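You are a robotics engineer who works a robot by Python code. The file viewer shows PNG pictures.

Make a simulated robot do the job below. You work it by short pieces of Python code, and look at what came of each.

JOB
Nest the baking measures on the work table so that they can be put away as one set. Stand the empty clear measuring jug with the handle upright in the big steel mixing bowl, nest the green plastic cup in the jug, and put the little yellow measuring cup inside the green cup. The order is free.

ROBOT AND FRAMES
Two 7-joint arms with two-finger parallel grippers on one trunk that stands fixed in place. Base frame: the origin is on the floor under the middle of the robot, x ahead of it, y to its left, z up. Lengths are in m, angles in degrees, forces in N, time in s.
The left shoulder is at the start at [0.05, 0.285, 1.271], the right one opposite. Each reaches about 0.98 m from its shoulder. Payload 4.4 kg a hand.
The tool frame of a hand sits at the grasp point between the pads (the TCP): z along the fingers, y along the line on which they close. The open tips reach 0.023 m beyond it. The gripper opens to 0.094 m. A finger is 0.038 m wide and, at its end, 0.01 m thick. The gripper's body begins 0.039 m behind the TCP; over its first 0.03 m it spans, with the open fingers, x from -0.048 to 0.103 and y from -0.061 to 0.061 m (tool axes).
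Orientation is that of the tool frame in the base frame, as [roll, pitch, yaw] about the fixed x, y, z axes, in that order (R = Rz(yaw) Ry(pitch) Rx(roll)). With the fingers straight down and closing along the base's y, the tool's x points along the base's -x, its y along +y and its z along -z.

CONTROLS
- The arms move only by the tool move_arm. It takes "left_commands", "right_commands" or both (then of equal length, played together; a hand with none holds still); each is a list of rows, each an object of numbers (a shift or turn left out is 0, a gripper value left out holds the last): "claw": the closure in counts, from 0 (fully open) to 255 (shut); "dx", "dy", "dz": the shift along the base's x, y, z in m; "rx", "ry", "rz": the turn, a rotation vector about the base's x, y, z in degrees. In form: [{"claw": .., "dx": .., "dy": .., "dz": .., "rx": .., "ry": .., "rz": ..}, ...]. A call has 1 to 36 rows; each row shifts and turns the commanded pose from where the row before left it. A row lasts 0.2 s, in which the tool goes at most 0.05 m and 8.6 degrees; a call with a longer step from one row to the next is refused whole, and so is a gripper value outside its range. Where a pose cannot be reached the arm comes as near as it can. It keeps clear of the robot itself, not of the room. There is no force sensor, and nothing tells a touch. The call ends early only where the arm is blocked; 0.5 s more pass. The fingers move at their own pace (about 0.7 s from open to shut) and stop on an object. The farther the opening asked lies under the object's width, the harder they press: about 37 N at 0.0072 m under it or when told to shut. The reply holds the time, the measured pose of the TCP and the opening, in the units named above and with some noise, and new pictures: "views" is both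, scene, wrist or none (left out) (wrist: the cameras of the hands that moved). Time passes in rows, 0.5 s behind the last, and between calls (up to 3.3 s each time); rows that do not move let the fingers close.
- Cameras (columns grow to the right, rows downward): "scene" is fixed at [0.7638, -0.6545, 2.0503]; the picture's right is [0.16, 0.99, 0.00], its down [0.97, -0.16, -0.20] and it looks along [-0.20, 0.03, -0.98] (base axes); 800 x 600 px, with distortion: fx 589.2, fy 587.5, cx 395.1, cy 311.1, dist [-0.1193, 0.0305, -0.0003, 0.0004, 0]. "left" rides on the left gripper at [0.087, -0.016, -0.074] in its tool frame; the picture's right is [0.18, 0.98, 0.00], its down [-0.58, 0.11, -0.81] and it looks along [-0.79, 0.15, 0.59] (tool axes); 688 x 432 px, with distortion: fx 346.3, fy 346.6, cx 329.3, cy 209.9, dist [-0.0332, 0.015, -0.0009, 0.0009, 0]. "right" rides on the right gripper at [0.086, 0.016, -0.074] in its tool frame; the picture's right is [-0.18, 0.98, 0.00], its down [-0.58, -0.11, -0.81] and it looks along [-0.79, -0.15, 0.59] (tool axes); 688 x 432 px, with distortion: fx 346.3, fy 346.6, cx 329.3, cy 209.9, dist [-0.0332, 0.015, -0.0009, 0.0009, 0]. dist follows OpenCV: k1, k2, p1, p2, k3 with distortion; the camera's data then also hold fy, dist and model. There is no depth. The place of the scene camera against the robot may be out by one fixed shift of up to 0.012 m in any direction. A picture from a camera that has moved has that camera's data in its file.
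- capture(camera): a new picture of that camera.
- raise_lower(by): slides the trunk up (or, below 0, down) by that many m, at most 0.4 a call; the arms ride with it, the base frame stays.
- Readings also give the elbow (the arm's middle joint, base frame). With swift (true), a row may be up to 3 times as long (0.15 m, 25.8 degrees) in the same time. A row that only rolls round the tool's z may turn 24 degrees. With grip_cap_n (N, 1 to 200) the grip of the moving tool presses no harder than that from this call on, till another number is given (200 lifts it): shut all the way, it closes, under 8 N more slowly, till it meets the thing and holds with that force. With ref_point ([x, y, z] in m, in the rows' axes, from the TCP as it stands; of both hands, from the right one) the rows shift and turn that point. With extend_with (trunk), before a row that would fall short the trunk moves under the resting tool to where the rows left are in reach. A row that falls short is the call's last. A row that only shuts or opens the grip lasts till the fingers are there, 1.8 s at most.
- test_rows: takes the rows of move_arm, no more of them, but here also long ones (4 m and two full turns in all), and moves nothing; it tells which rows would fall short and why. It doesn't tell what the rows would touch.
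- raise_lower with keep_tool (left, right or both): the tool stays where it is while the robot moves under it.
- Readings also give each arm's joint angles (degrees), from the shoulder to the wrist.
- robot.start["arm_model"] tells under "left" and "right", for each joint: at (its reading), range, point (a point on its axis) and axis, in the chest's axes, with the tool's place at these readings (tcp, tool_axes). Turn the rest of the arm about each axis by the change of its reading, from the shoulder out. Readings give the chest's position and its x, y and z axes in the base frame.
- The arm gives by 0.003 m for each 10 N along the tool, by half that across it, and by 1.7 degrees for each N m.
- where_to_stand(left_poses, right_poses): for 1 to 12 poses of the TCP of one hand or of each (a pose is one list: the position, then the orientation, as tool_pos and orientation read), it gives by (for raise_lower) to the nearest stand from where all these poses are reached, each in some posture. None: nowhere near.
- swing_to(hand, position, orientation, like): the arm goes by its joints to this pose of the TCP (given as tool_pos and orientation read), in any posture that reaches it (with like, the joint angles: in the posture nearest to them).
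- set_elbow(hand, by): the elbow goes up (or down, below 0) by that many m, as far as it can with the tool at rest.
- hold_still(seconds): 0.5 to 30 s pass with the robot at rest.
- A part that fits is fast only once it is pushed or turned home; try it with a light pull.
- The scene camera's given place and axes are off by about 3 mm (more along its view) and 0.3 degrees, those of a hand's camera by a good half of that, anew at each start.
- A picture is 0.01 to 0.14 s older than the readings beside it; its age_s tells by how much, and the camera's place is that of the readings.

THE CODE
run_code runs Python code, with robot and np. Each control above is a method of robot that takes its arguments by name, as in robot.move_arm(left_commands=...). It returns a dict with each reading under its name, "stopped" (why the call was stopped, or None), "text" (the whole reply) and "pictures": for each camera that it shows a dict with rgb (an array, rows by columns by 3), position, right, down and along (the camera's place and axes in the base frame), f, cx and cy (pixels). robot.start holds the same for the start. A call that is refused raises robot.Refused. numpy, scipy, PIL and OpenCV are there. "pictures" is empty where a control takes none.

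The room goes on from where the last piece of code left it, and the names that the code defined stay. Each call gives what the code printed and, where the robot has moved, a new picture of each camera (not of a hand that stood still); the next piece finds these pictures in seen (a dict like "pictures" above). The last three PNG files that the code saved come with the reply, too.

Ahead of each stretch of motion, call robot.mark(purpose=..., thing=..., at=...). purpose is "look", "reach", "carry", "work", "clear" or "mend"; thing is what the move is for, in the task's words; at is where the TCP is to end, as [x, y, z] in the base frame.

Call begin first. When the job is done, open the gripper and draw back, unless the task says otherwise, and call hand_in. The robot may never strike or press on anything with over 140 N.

Request:
begin()

```text
The code runs in /workdir/runs/start0.
clock: 0.0
left_tool_pos: [0.5843, -0.037, 1.2231]
left_orientation: [180.0, 0.1, -179.9]
left_finger_gap: 0.0942
left_joint angles: [91.4, 9.3, -75.9, 84.5, -90.0, 104.4, -104.5]
left_elbow: [0.4678, 0.3347, 1.2858]
right_tool_pos: [0.3688, -0.4612, 1.2402]
right_orientation: [-180.0, -0.1, 180.0]
right_finger_gap: 0.0939
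right_joint angles: [8.0, 94.0, 12.5, 129.4, 106.4, -103.1, 41.5]
right_elbow: [0.0642, -0.7046, 1.3068]
trunk travel left (down, up): [-0.35, 0.213]
chest position: [0.0005, 0.0011, 1.271]
chest axes: [[1.0, 0.0, 0.0], [0.0, 1.0, 0.0], [0.0, 0.0, 1.0]]
at 0 s; pictures: scene, right, left
```

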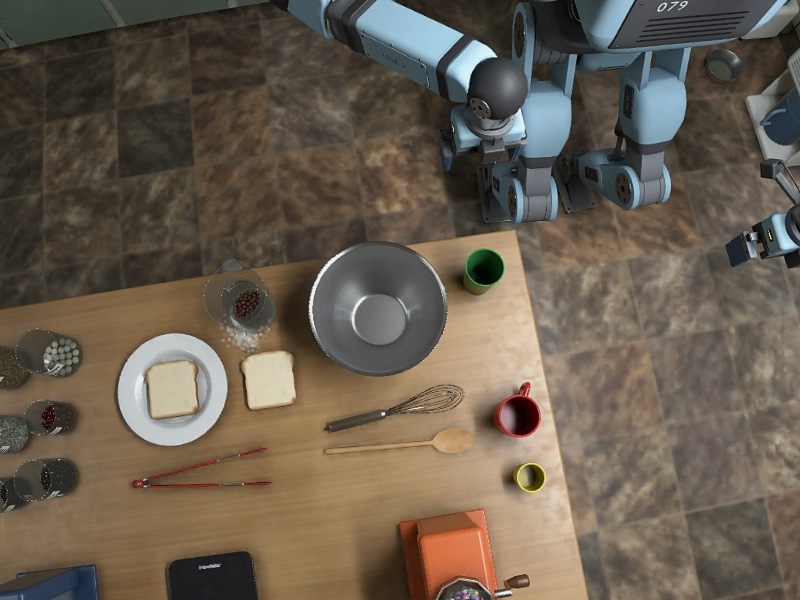

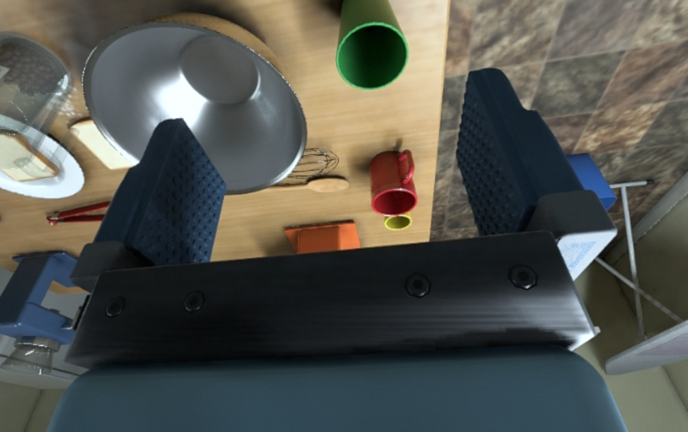

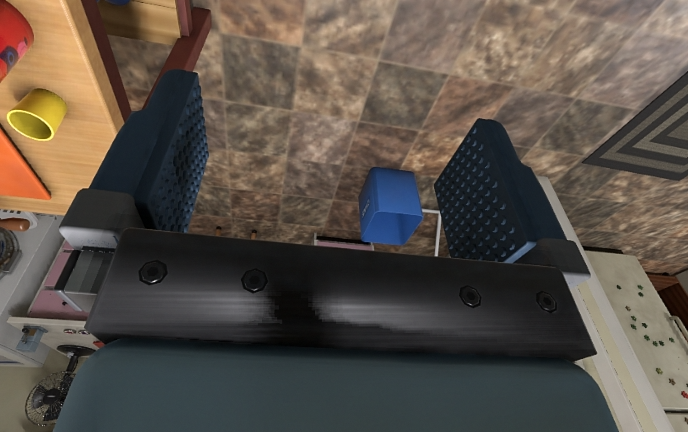

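```python
import cv2, json
from PIL import Image
S=robot.start
print({k:(v if k not in('pictures','text','arm_model') else '...') for k,v in S.items()})
for k,p in S['pictures'].items():
    print(k,{a:b for a,b in p.items() if a!='rgb'})
print(S['arm_model'])
def crop(p,box,sc,name):
    im=Image.fromarray(p['rgb']).crop(box); im=im.resize((im.width*sc,im.height*sc),Image.BICUBIC); im.save(name)
P0=S['pictures']
crop(P0['scene'],(170,220,330,380),6,'a.png')
crop(P0['right'],(0,0,200,220),5,'b.png')
crop(P0['scene'],(290,220,570,520),4,'c.png')
```

```text
{'stopped': None, 'text': '...', 'clock': 0.0, 'left_tool_pos': [0.5843, -0.037, 1.2231], 'left_orientation': [180.0, 0.1, -179.9], 'left_finger_gap': 0.0942, 'left_joint angles': [91.4, 9.3, -75.9, 84.5, -90.0, 104.4, -104.5], 'left_elbow': [0.4678, 0.3347, 1.2858], 'right_tool_pos': [0.3688, -0.4612, 1.2402], 'right_orientation': [-180.0, -0.1, 180.0], 'right_finger_gap': 0.0939, 'right_joint angles': [8.0, 94.0, 12.5, 129.4, 106.4, -103.1, 41.5], 'right_elbow': [0.0642, -0.7046, 1.3068], 'trunk travel left (down, up)': [-0.35, 0.213], 'chest position': [0.0005, 0.0011, 1.271], 'chest axes': [[1.0, 0.0, 0.0], [0.0, 1.0, 0.0], [0.0, 0.0, 1.0]], 'pictures': '...', 'arm_model': '...'}
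scene {'position': array([ 0.7638, -0.6545,  2.0503]), 'right': array([0.1592, 0.9872, 0.    ]), 'down': array([ 0.9666, -0.1559, -0.2035]), 'along': array([-0.2009,  0.0324, -0.9791]), 'f': 589.2, 'cx': 395.1, 'cy': 311.1, 'fy': 587.5, 'dist': array([-0.1193,  0.0305, -0.0003,  0.0004,  0.    ]), 'model': 'radial', 'age_s': 0.045}
right {'position': array([ 0.2815, -0.4437,  1.3147]), 'right': array([ 1.853e-01,  9.827e-01, -8.000e-04]), 'down': array([ 0.5807, -0.1089,  0.8068]), 'along': array([ 0.7928, -0.15  , -0.5908]), 'f': 346.3, 'cx': 329.3, 'cy': 209.9, 'fy': 346.6, 'dist': array([-0.0332,  0.015 , -0.0009,  0.0009,  0.    ]), 'model': 'radial', 'age_s': 0.022}
left {'position': array([ 0.4993, -0.0531,  1.2982]), 'right': array([-0.1837,  0.983 , -0.0016]), 'down': array([0.5816, 0.11  , 0.806 ]), 'along': array([ 0.7924,  0.1472, -0.5919]), 'f': 346.3, 'cx': 329.3, 'cy': 209.9, 'fy': 346.6, 'dist': array([-0.0332,  0.015 , -0.0009,  0.0009,  0.    ]), 'model': 'radial', 'age_s': 0.05}
{'left': {'at': [91.38, 9.28, -75.87, 84.51, -89.98, 104.42, -104.52], 'range': [[-66.0, 170.0], [-23.0, 147.0], [-147.0, 147.0], [2.0, 144.0], [-164.0, 164.0], [-115.0, 115.0], [-172.0, 172.0]], 'point': [[0.05, 0.2094, 0.0], [0.05, 0.285, 0.0], [0.1743, 0.3053, 0.003], [0.4674, 0.3336, 0.0149], [0.518, 0.2186, 0.0468], [0.5844, -0.0363, 0.1145], [0.5844, -0.0363, 0.0595]], 'axis': [[0.0, -1.0, 0.0], [-0.0241, 0.0, 0.9997], [-0.9866, -0.1612, -0.0238], [0.0627, -0.2409, -0.9685], [-0.2441, 0.9373, -0.2489], [0.9677, 0.252, -0.0003], [0.0003, 0.0, 1.0]], 'slides': [False, False, False, False, False, False, False], 'tcp': [0.5843, -0.0363, -0.0475], 'tool_axes': [[-1.0, -0.0013, 0.0003], [-0.0013, 1.0, 0.0], [-0.0003, 0.0, -1.0]]}, 'right': {'at': [7.99, 93.97, 12.52, 129.45, 106.42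, -103.1, 41.51], 'range': [[-66.0, 170.0], [-23.0, 147.0], [-147.0, 147.0], [2.0, 144.0], [-164.0, 164.0], [-115.0, 115.0], [-172.0, 172.0]], 'point': [[0.05, -0.2094, 0.0], [0.05, -0.285, 0.0], [0.0488, -0.4107, 0.0086], [0.0647, -0.7037, 0.0358], [0.1698, -0.6363, 0.0703], [0.3682, -0.4607, 0.132], [0.3682, -0.4607, 0.077]], 'axis': [[0.0, -1.0, 0.0], [-0.9903, 0.0, -0.1391], [-0.0096, -0.9976, 0.0686], [-0.3501, 0.0676, 0.9343], [0.7294, 0.6454, 0.2266], [0.6626, -0.7489, 0.0001], [0.0, -0.0001, -1.0]], 'slides': [False, False, False, False, False, False, False], 'tcp': [0.3682, -0.4608, -0.03], 'tool_axes': [[-1.0, 0.0001, 0.0], [0.0001, 1.0, -0.0001], [0.0, -0.0001, -1.0]]}}
at 0 s; pictures: a.png, b.png, c.png
```

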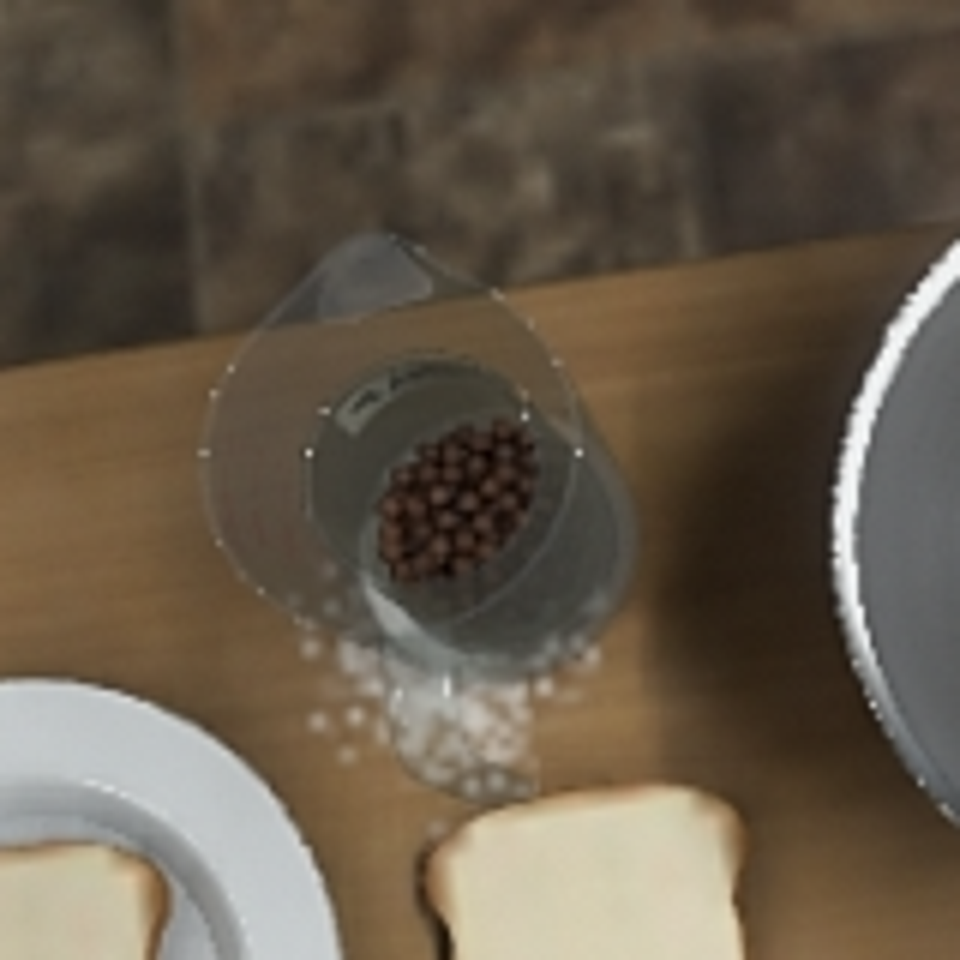

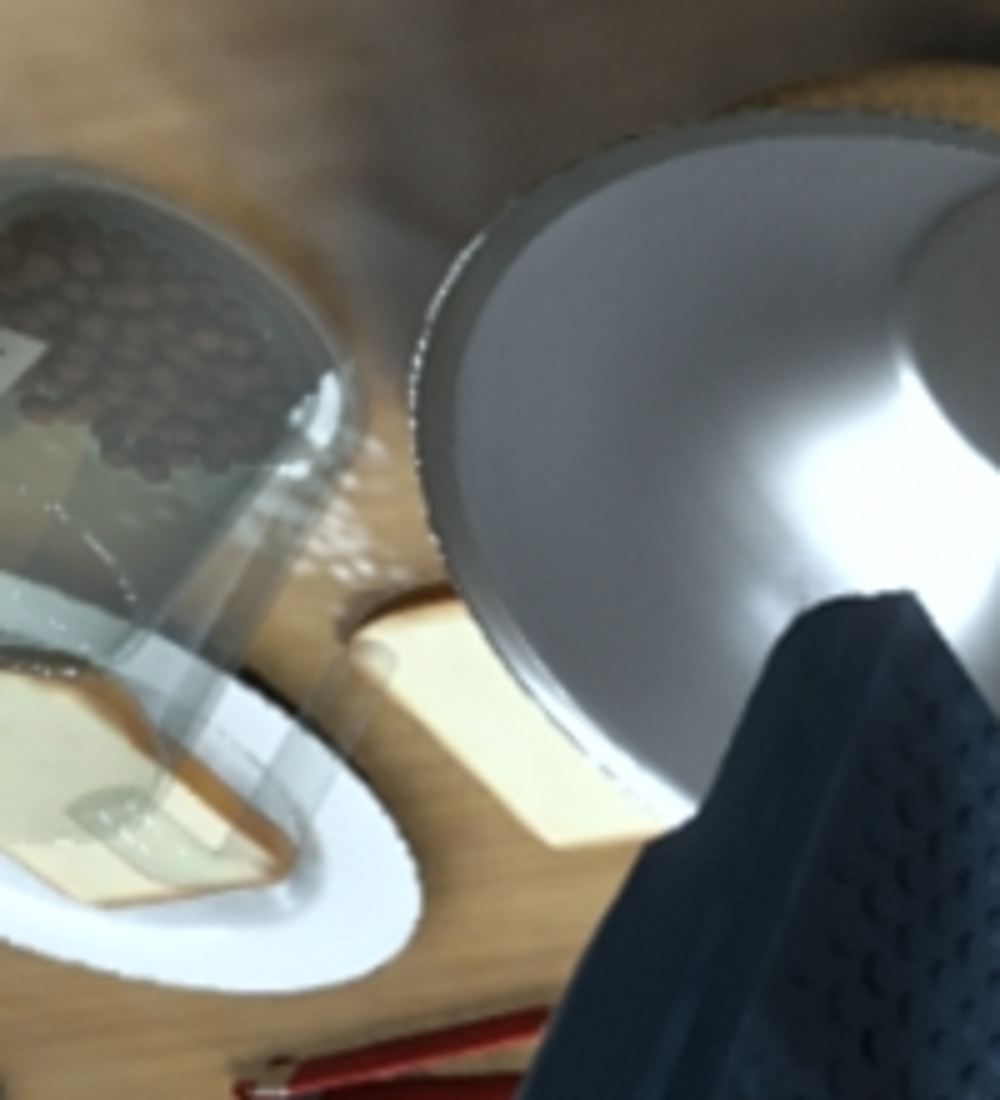

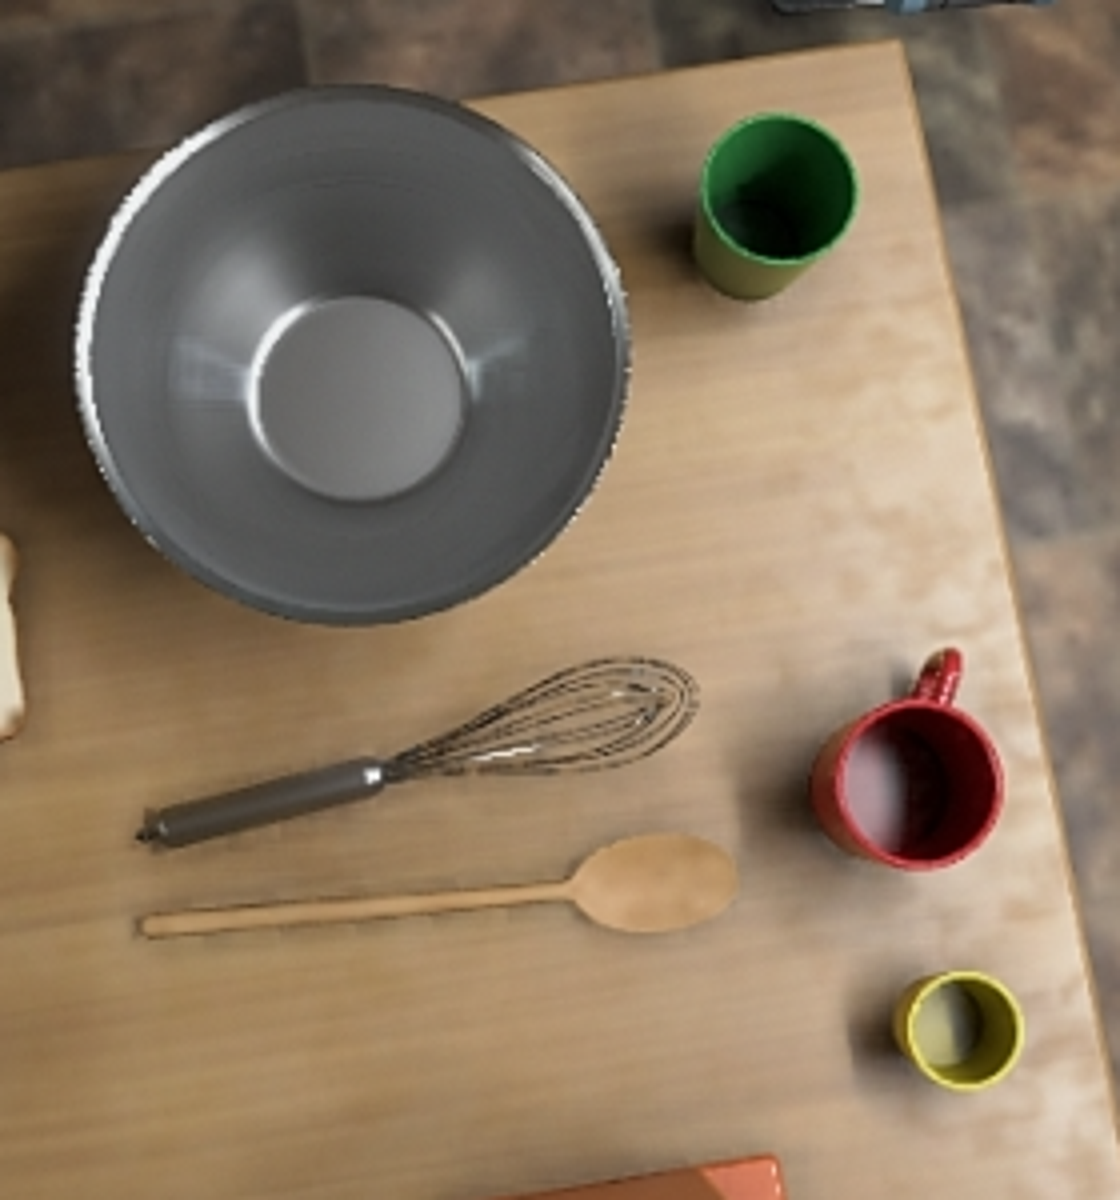

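```python
def avg(cam,n=8):
    ims=[];
    for i in range(n):
        r=robot.capture(camera=cam); p=r['pictures'][cam]; ims.append(p['rgb'].astype(float))
    p=dict(p); p['rgb']=np.clip(np.mean(ims,0),0,255).astype(np.uint8); p['clock']=r.get('clock'); return p
A=avg('scene',4); print(A['clock'])
crop(A,(0,280,320,600),3,'a.png')
B=avg('right',4)
crop(B,(0,0,344,432),3,'b.png')
crop(A,(0,0,800,600),2,'c.png')
print(B['clock'])
```

```text
None
None
at 0 s; pictures: a.png, b.png, c.png
```

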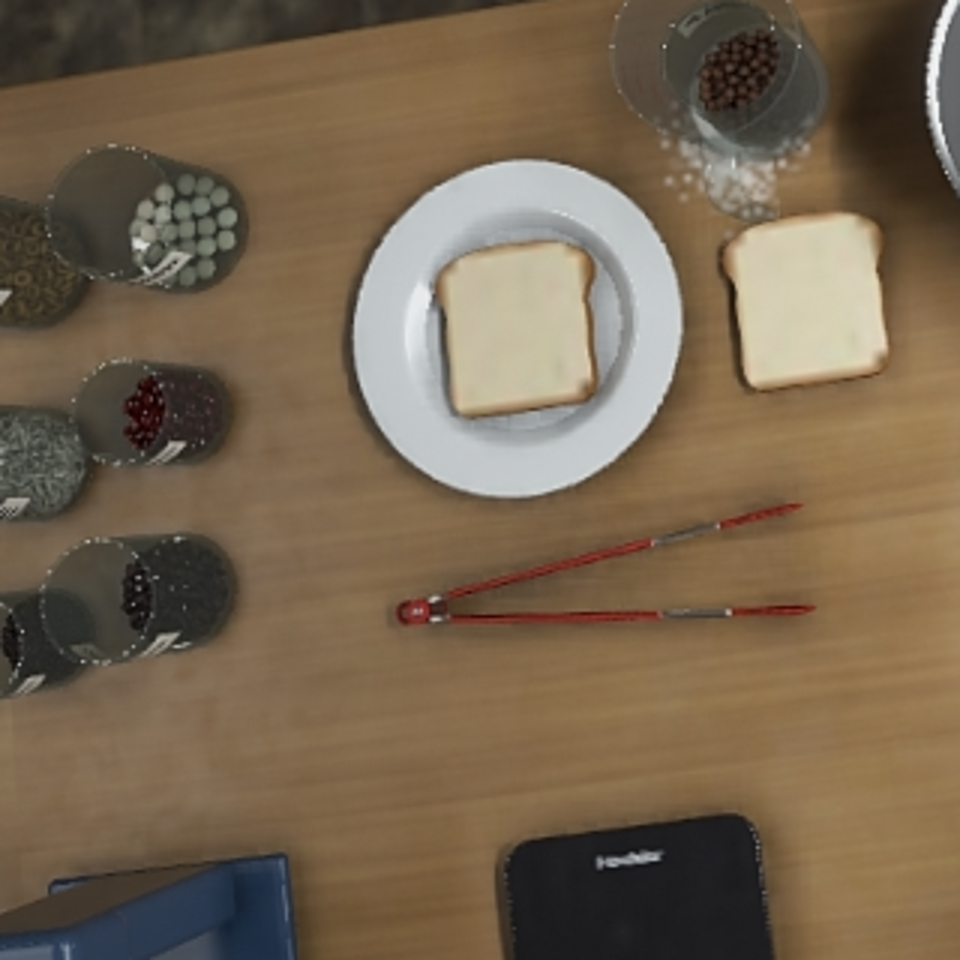

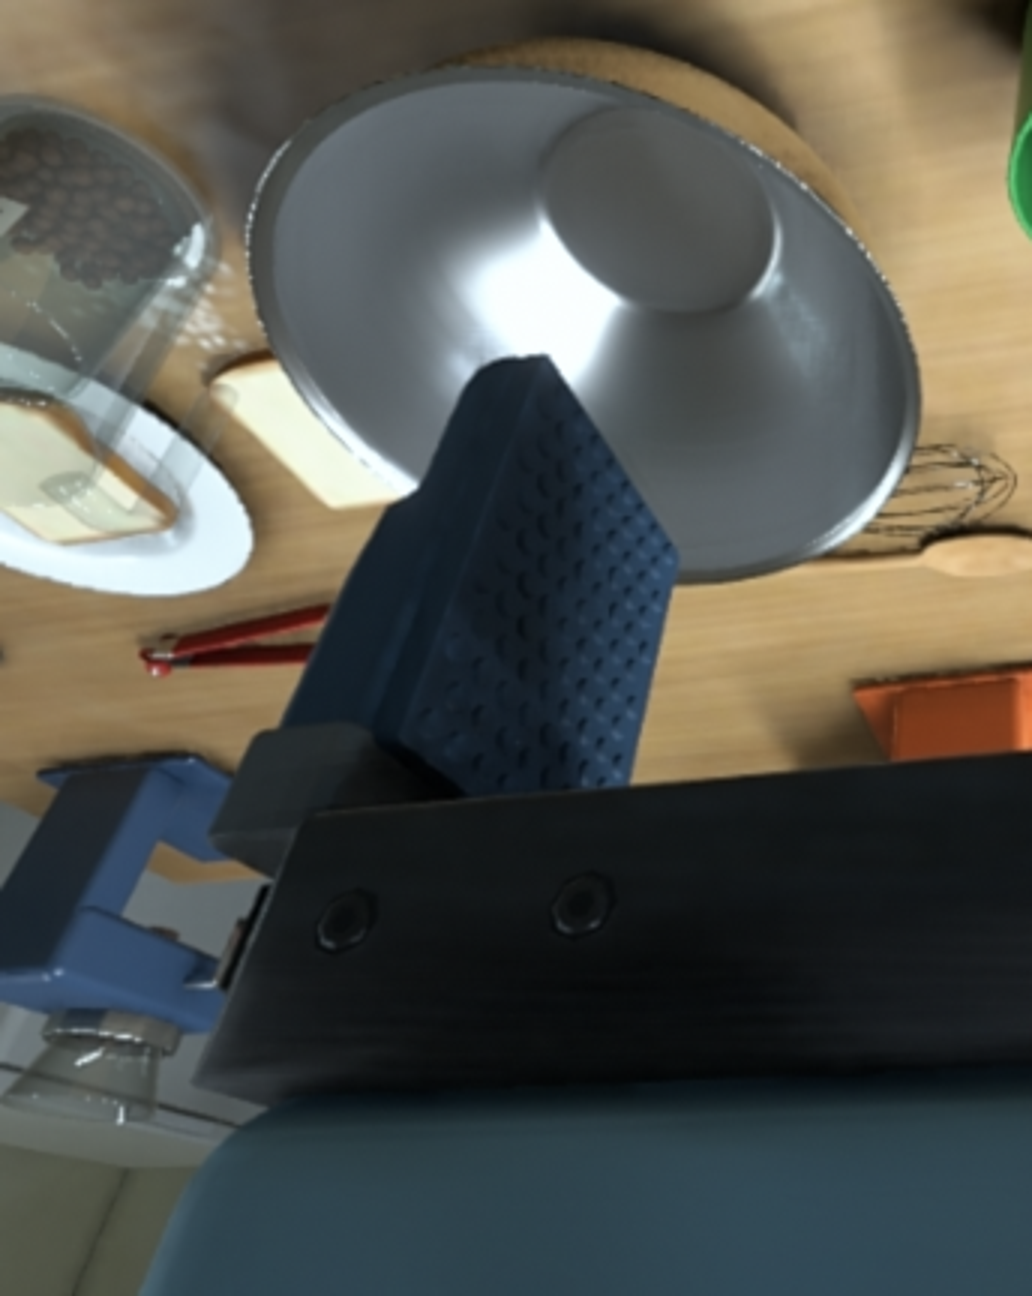

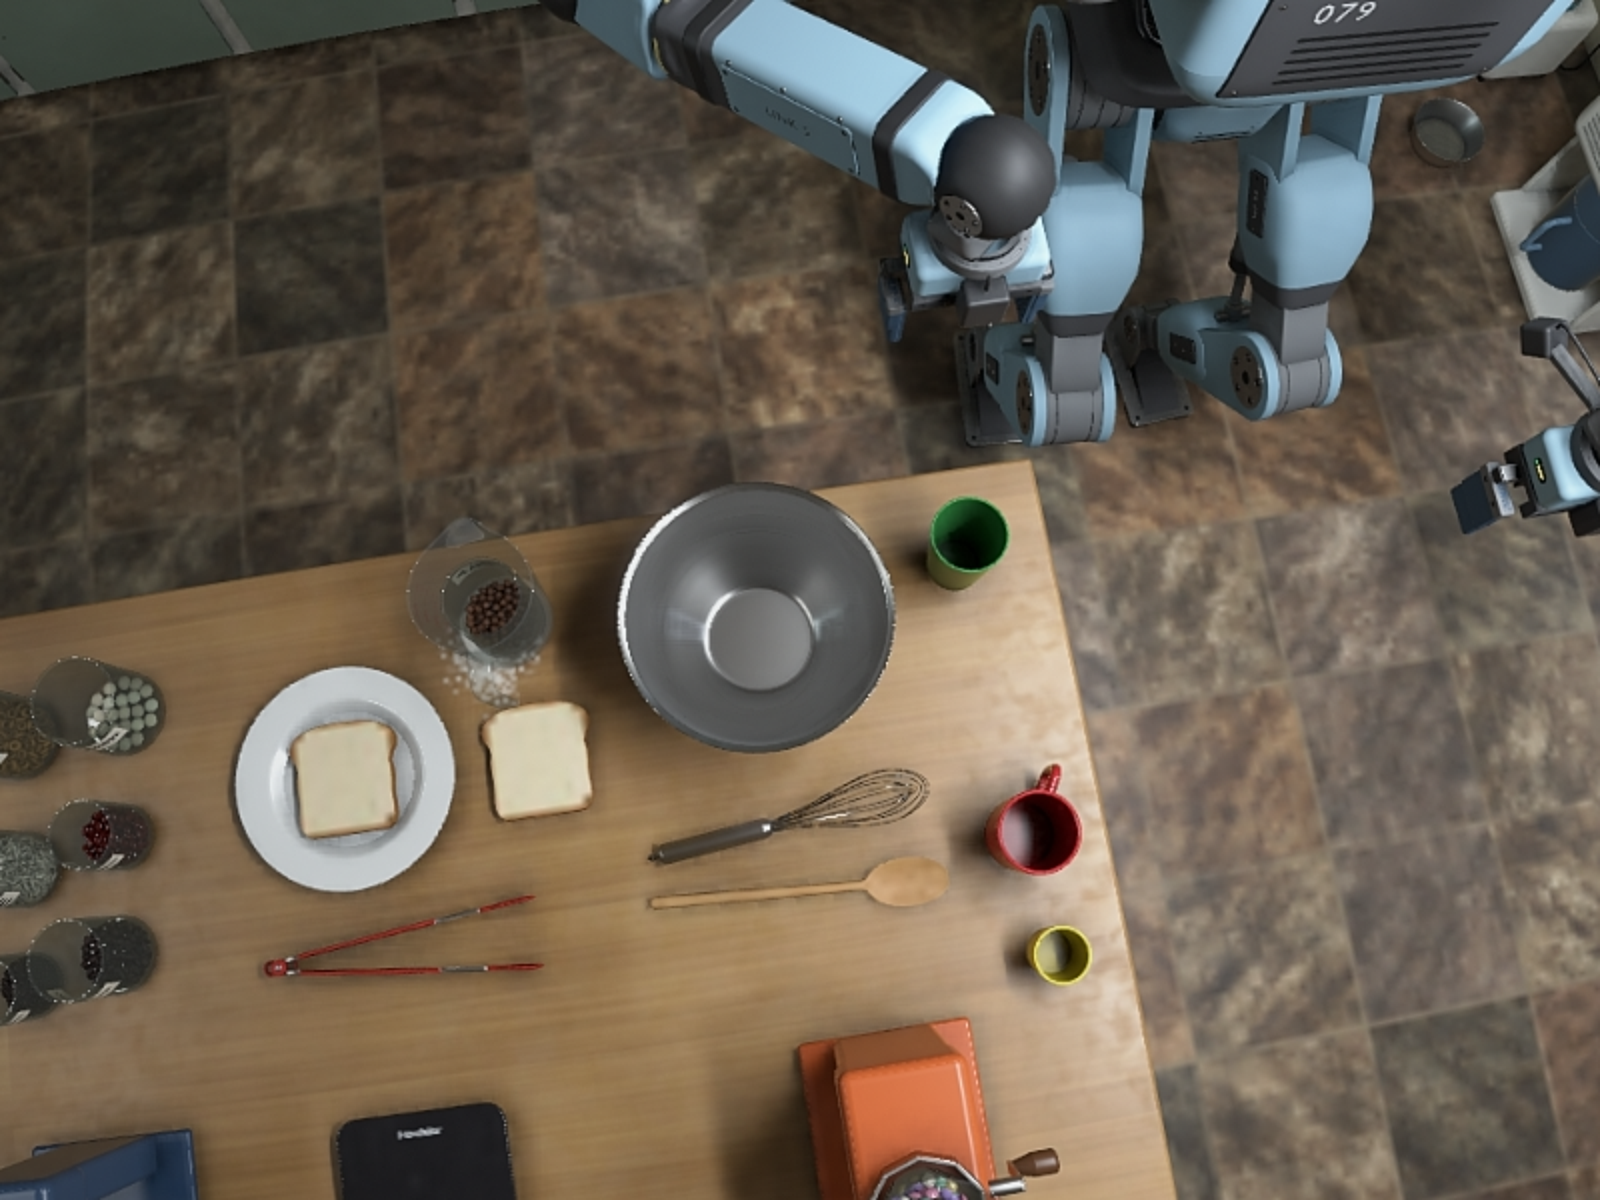

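```python
from scipy.optimize import least_squares
from scipy.spatial.transform import Rotation as Rot
def K(p): return np.array([[p['f'],0,p['cx']],[0,p['fy'],p['cy']],[0,0,1.]])
def Rm(p):
    M=np.array([p['right'],p['down'],p['along']],float); U,_,V=np.linalg.svd(M); return U@V
def ray(p,uv):
    uv=np.array(uv,float).reshape(-1,1,2)
    n=cv2.undistortPointsIter(uv,K(p),np.array(p['dist'],float),None,None,(3,100,1e-9)).reshape(-1,2)
    d=np.c_[n,np.ones(len(n))]@Rm(p); d/=np.linalg.norm(d,axis=1)[:,None]; return d
def proj(p,X):
    X=np.array(X,float).reshape(-1,3); c=(X-np.array(p['position']))@Rm(p).T
    return cv2.projectPoints(c,np.zeros(3),np.zeros(3),K(p),np.array(p['dist'],float))[0].reshape(-1,2)
def onz(p,uv,z):
    d=ray(p,uv); o=np.array(p['position']); t=(z-o[2])/d[:,2]; return o+d*t[:,None]
def tri(obs):
    M=np.zeros((3,3));b=np.zeros(3)
    for p,uv in obs:
        d=ray(p,uv)[0]; Q=np.eye(3)-np.outer(d,d); M+=Q; b+=Q@np.array(p['position'])
    X=np.linalg.solve(M,b); return X,[np.round(proj(p,X)[0]-uv,1) for p,uv in obs]
L=avg('left',4)
def grid(p,box,sc,name,step=10,curves=(),gain=1,gam=1):
    a=p['rgb'].astype(float)/255; a=np.clip(a*gain,0,1)**gam
    im=Image.fromarray((a*255).astype(np.uint8)).crop(box); im=np.array(im.resize((im.width*sc,im.height*sc),Image.BICUBIC))
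    if step:
      for x in range((box[0]+step-1)//step*step,box[2],step):
        X=int((x-box[0]+.5)*sc); cv2.line(im,(X,0),(X,8),(255,255,0),1); cv2.putText(im,str(x),(X-10,20),0,0.35,(255,255,0),1)
      for y in range((box[1]+step-1)//step*step,box[3],step):
        Y=int((y-box[1]+.5)*sc); cv2.line(im,(0,Y),(8,Y),(255,255,0),1); cv2.putText(im,str(y),(10,Y+4),0,0.35,(255,255,0),1)
    for c,col in curves:
        uv=proj(p,c); q=((uv-np.array(box[:2])+.5)*sc)
        for a in q:
            if abs(a).max()<1e4: cv2.circle(im,(int(a[0]),int(a[1])),1,col,-1)
    Image.fromarray(im).save(name)
def circ(x,y,z,r,n=72):
    t=np.linspace(0,2*np.pi,n,endpoint=False); return np.c_[x+r*np.cos(t),y+r*np.sin(t),np.full(n,z)]
print('green',tri([(A,(484.5,267)),(B,(372,55.5))]))
print('yellow',tri([(A,(530.5,477)),(B,(398,222)),(L,(30,123))]))
print('red',tri([(A,(520,415.5)),(B,(394,201))]))
print('bowl bottom',tri([(A,(380,319.5)),(B,(220,69.5))]))
print('tongs',tri([(A,(137.5,483.7)),(B,(52,220))]))
print('spoon',tri([(A,(453.5,440.5)),(B,(328,185))]))
print('orange corner',tri([(A,(399.5,522)),(B,(284.5,229))]))
grid(B,(320,0,460,240),5,'a.png')
grid(L,(0,0,140,240),5,'b.png')
grid(A,(450,230,570,500),5,'c.png')
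```

```text
green (array([ 0.48372663, -0.43625099,  0.96823573]), [array([-0., -0.]), array([0., 0.])])
yellow (array([ 0.88876315, -0.41467152,  0.91289716]), [array([0.4, 0.1]), array([-0.2,  0.1]), array([-0.2, -0.5])])
red (array([ 0.77079002, -0.42096585,  0.94658145]), [array([-0.4,  0. ]), array([0.4, 0.1])])
bowl bottom (array([ 0.5301988 , -0.65036937,  0.85622409]), [array([-0.9, -0.4]), array([1.5, 0.4])])
tongs (array([ 0.78666305, -1.17349768,  0.88147477]), [array([-0.4, -0.3]), array([0.5, 0. ])])
spoon (array([ 0.79763397, -0.54367745,  0.86855662]), [array([-0.2, -0. ]), array([0.2, 0. ])])
orange corner (array([ 0.93491876, -0.67416339,  0.86921241]), [array([-0.3, -0.1]), array([0.3, 0. ])])
at 0 s; pictures: a.png, b.png, c.png
```

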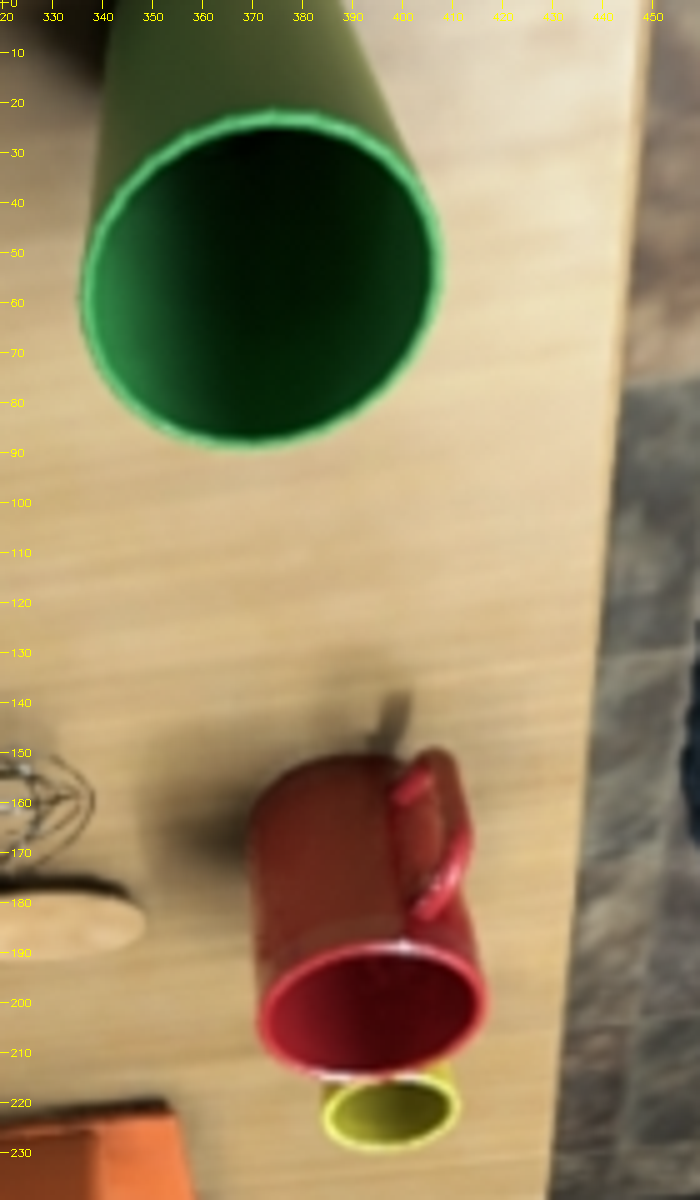

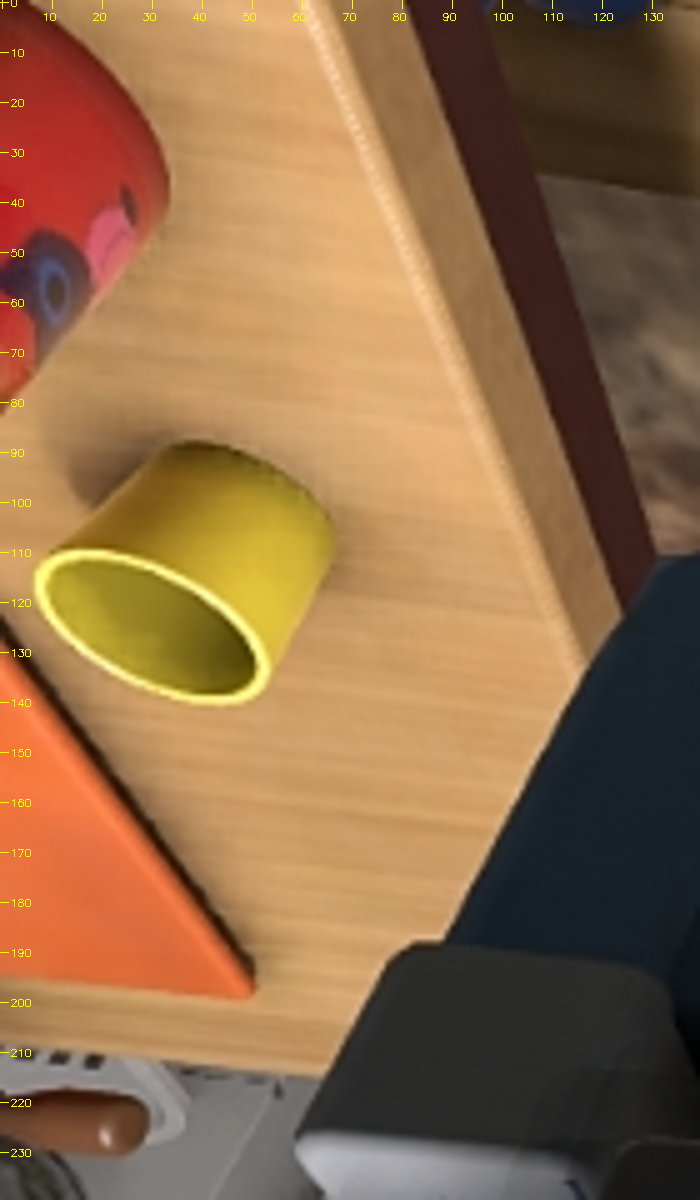

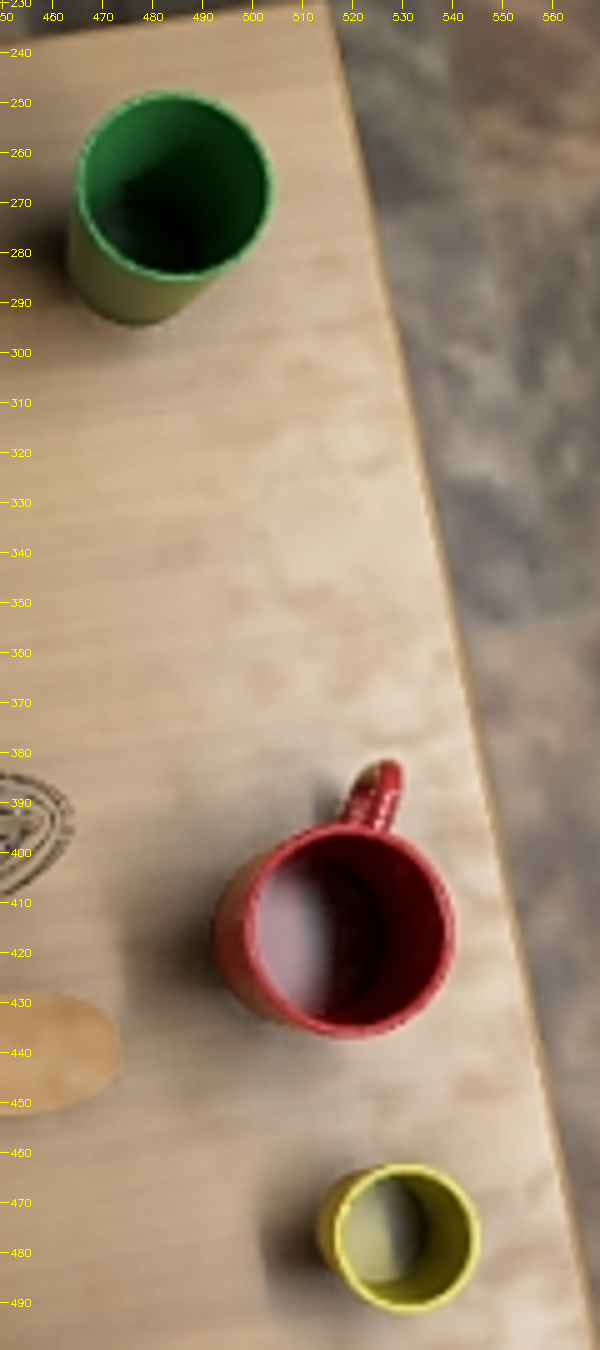

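```python
A=avg('scene',16); B=avg('right',16)
grid(A,(190,245,295,365),10,'a.png',step=5,gain=1.5)
grid(B,(0,20,100,200),7,'b.png',step=10,gain=1.1)
```

```text
at 0 s; pictures: a.png, b.png
```

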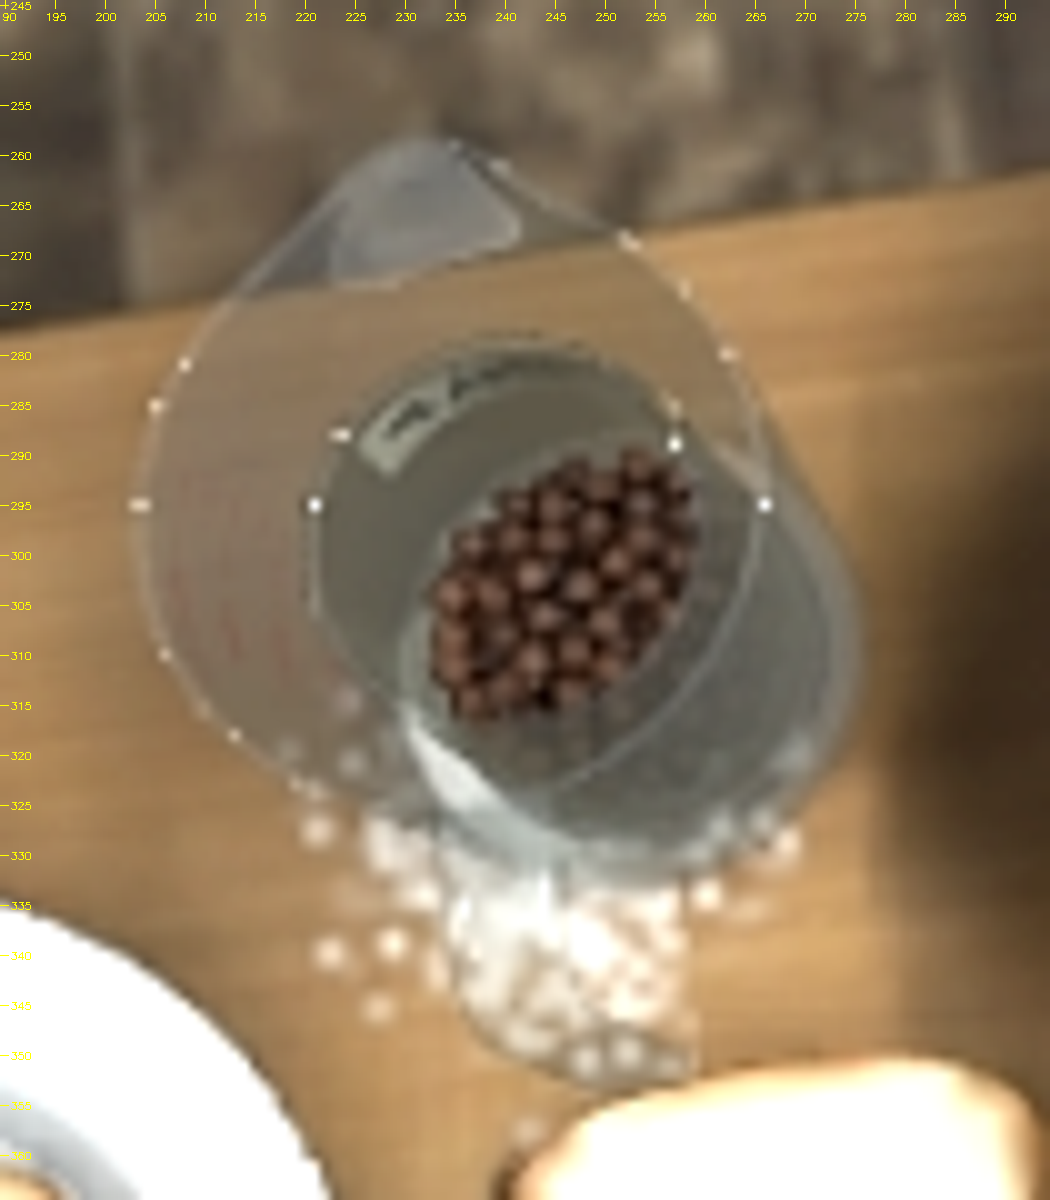

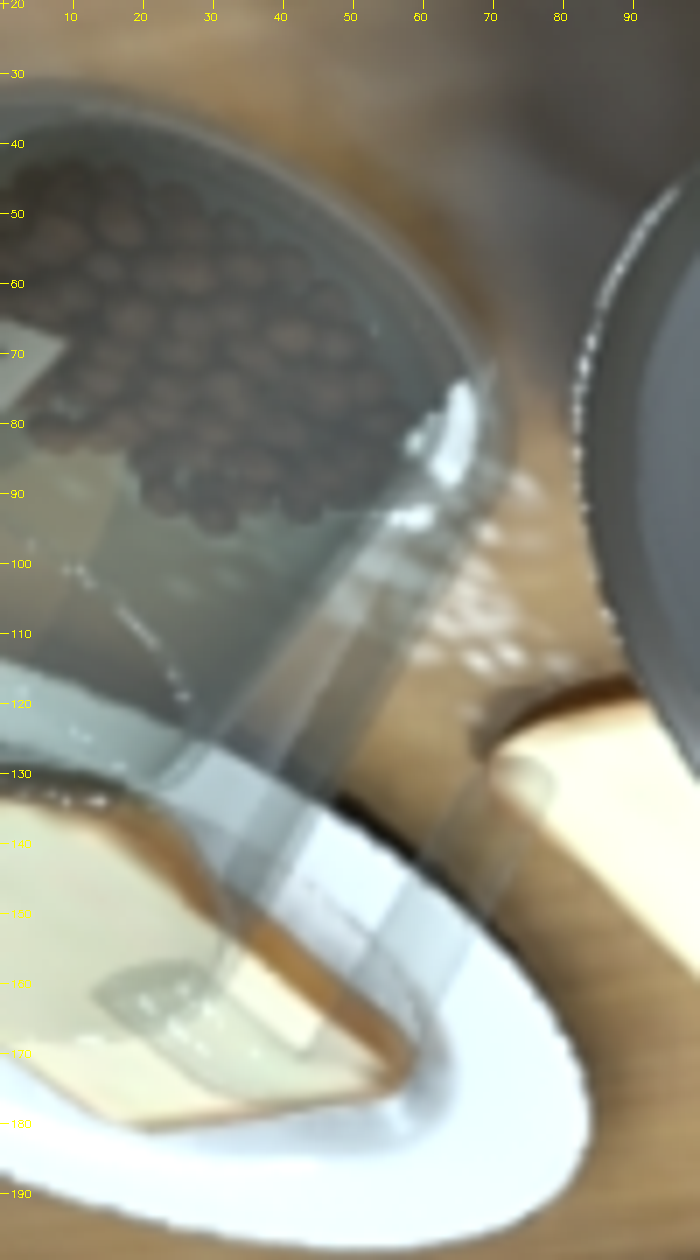

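```python
def fitcirc(obs,x0,fixz=None):
    def res(q):
        z=fixz if fixz is not None else q[2]; r=[]
        for p,uv in obs:
            X=onz(p,uv,z); d=np.linalg.norm(X-np.array(p['position']),axis=1)
            r+=list((np.hypot(X[:,0]-q[0],X[:,1]-q[1])-q[3])/d*p['f'])
        if fixz is not None: r.append(q[2]-fixz)
        return np.array(r)
    s=least_squares(res,x0); return np.round(s.x,4),round(float(np.sqrt(np.mean(s.fun**2))),2)
def cp(box,sc,pts): return np.array(pts,float)/sc+np.array(box[:2])-.5
gA=cp((450,230),5,[(170,90),(273,185),(180,283),(76,190),(105,115),(245,120),(245,253)])
gB=cp((320,0),5,[(278,110),(444,265),(245,450),(79,295),(150,152),(390,150),(390,385),(125,408)])
print('green rim',fitcirc([(A,gA),(B,gB)],[.48,-.43,.97,.04]))
yA=cp((450,230),5,[(408,1164),(481,1238),(408,1314),(333,1238)])
yL=cp((0,0),5,[(34,582),(88,549),(190,580),(270,668),(222,705),(110,672)])
yB=cp((320,0),5,[(322,1115),(461,1106),(385,1151)])
print('yellow rim',fitcirc([(A,yA),(L,yL),(B,yB)],[.88,-.41,.91,.03]))
ybL=cp((0,0),5,[(195,441),(260,457),(315,495),(335,535)])
ybA=cp((450,230),5,[(318,1232)])
for z in (.85,.855,.86,.865): print('yellow base',z,[np.round(np.hypot(*(onz(p,u,z)[:,:2]-[.8885,-.4147]).T),4) for p,u in ((L,ybL),(A,ybA))])
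gbA=cp((450,230),5,[(66,255),(90,305),(135,325),(175,315)])
for z in (.85,.855,.86,.865): print('green base',z,np.round(np.hypot(*(onz(A,gbA,z)[:,:2]-[.4837,-.4362]).T),4))
jA=cp((190,245),10,[(135,505),(155,405),(185,365),(165,655),(235,735),(295,785),(768,505),(728,353),(685,290),(630,242),(750,595),(680,705),(570,783)])
jB=cp((0,20),7,[(0,1040),(90,1040),(150,1028),(185,1008)])
for z in (.98,.99,1.0,1.01,1.02): 
    c=fitcirc([(A,jA)],[.45,-.9,z,.05],fixz=z); print('jug rim',c, np.round(np.hypot(*(onz(B,jB,z)[:,:2]-c[0][:2]).T),4))
jbA=cp((190,245),10,[(862,645),(840,735),(770,825),(650,885),(850,590)])
jbB=cp((0,20),7,[(40,78),(200,112),(350,192),(470,310),(512,400)])
print('jug base',fitcirc([(A,jbA),(B,jbB)],[.45,-.9,.86,.04]))
rA=cp((190,245),10,[(315,505),(340,435),(675,443),(675,408),(520,340),(420,365),(312,600),(690,540),(620,672),(500,718)])
rB=cp((0,20),7,[(78,570),(145,638),(185,697),(98,800),(55,797)])
print('jar rim',fitcirc([(A,rA),(B,rB)],[.45,-.9,.95,.035]))
bA=cp((290,220),4,[(76,350),(355,84),(633,345),(355,628),(148,538),(548,555),(165,152),(540,150)])
bB=cp((0,0),3,[(245,240),(500,65),(922,400),(690,583),(330,435),(860,540),(800,175)])
print('bowl rim',fitcirc([(A,bA),(B,bB)],[.53,-.65,.97,.13]))
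bbA=cp((290,220),4,[(255,395),(358,295),(465,395),(358,500)])
bbB=cp((0,0),3,[(540,190),(640,105),(778,230),(685,312)])
print('bowl flat',fitcirc([(A,bbA),(B,bbB)],[.53,-.65,.86,.05]))
print('table corner',onz(A,[(515.5,230.5),(0,309),(587,599)],.855))
```

```text
green rim (array([ 0.4839, -0.4374,  0.9729,  0.038 ]), 0.23)
yellow rim (array([ 0.8905, -0.4148,  0.915 ,  0.028 ]), 0.91)
yellow base 0.85 [array([0.0169, 0.0099, 0.0155, 0.0235]), array([0.0216])]
yellow base 0.855 [array([0.0176, 0.0156, 0.0191, 0.0232]), array([0.0226])]
yellow base 0.86 [array([0.0202, 0.0213, 0.0237, 0.0245]), array([0.0235])]
yellow base 0.865 [array([0.024 , 0.0271, 0.0287, 0.027 ]), array([0.0245])]
green base 0.85 [0.0288 0.0258 0.0261 0.0275]
green base 0.855 [0.0292 0.0271 0.0274 0.0281]
green base 0.86 [0.0297 0.0284 0.0286 0.0286]
green base 0.865 [0.0303 0.0297 0.0298 0.0293]
jug rim (array([ 0.465 , -0.9128,  0.98  ,  0.0601]), 0.32) [0.1008 0.0938 0.0871 0.0804]
jug rim (array([ 0.4677, -0.9104,  0.99  ,  0.0596]), 0.32) [0.0843 0.0786 0.0735 0.0685]
jug rim (array([ 0.4705, -0.908 ,  1.    ,  0.059 ]), 0.32) [0.0681 0.0642 0.0612 0.0584]
jug rim (array([ 0.4733, -0.9056,  1.01  ,  0.0584]), 0.32) [0.0524 0.0512 0.0512 0.0514]
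jug rim (array([ 0.4761, -0.9032,  1.02  ,  0.0579]), 0.32) [0.038  0.0411 0.0453 0.049 ]
jug base (array([ 0.4691, -0.9092,  0.8645,  0.0506]), 0.26)
jar rim (array([ 0.4672, -0.9067,  0.9667,  0.0371]), 0.52)
bowl rim (array([ 0.5309, -0.65  ,  0.9842,  0.1301]), 1.04)
bowl flat (array([ 0.5298, -0.6505,  0.8624,  0.0546]), 0.59)
table corner [[ 0.38463652 -0.33139238  0.855     ]
 [ 0.37633724 -1.46832065  0.855     ]
 [ 1.1467141  -0.33692601  0.855     ]]
at 0 s; pictures: none, as the robot has not moved
```

```python
grid(B,(60,100,240,300),6,'a.png',gain=2.0,gam=0.8)
grid(B,(440,55,630,290),5,'b.png',gain=1.6,gam=0.8)
cur=[(circ(.4705,-.908,1.003,.059),(255,0,0)),(circ(.4695,-.909,.862,.0506),(0,255,0)),(circ(.4672,-.9067,.9667,.0371),(0,255,255))]
grid(A,(190,245,295,365),9,'c.png',step=5,gain=1.3,curves=cur)
print('handle low end',tri([(A,(255.5,350.5)),(B,(74.5,130.5))]))
print('handle top bend',tri([(A,(237,340)),(B,(48,172))]))
```

```text
handle low end (array([ 0.56109803, -0.9039054 ,  0.89724056]), [array([-0.6, -0.5]), array([1.1, 0.2])])
handle top bend (array([ 0.55757358, -0.91134708,  0.98525509]), [array([2.7, 2.2]), array([-5.6, -0.8])])
at 0 s; pictures: a.png, b.png, c.png
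```

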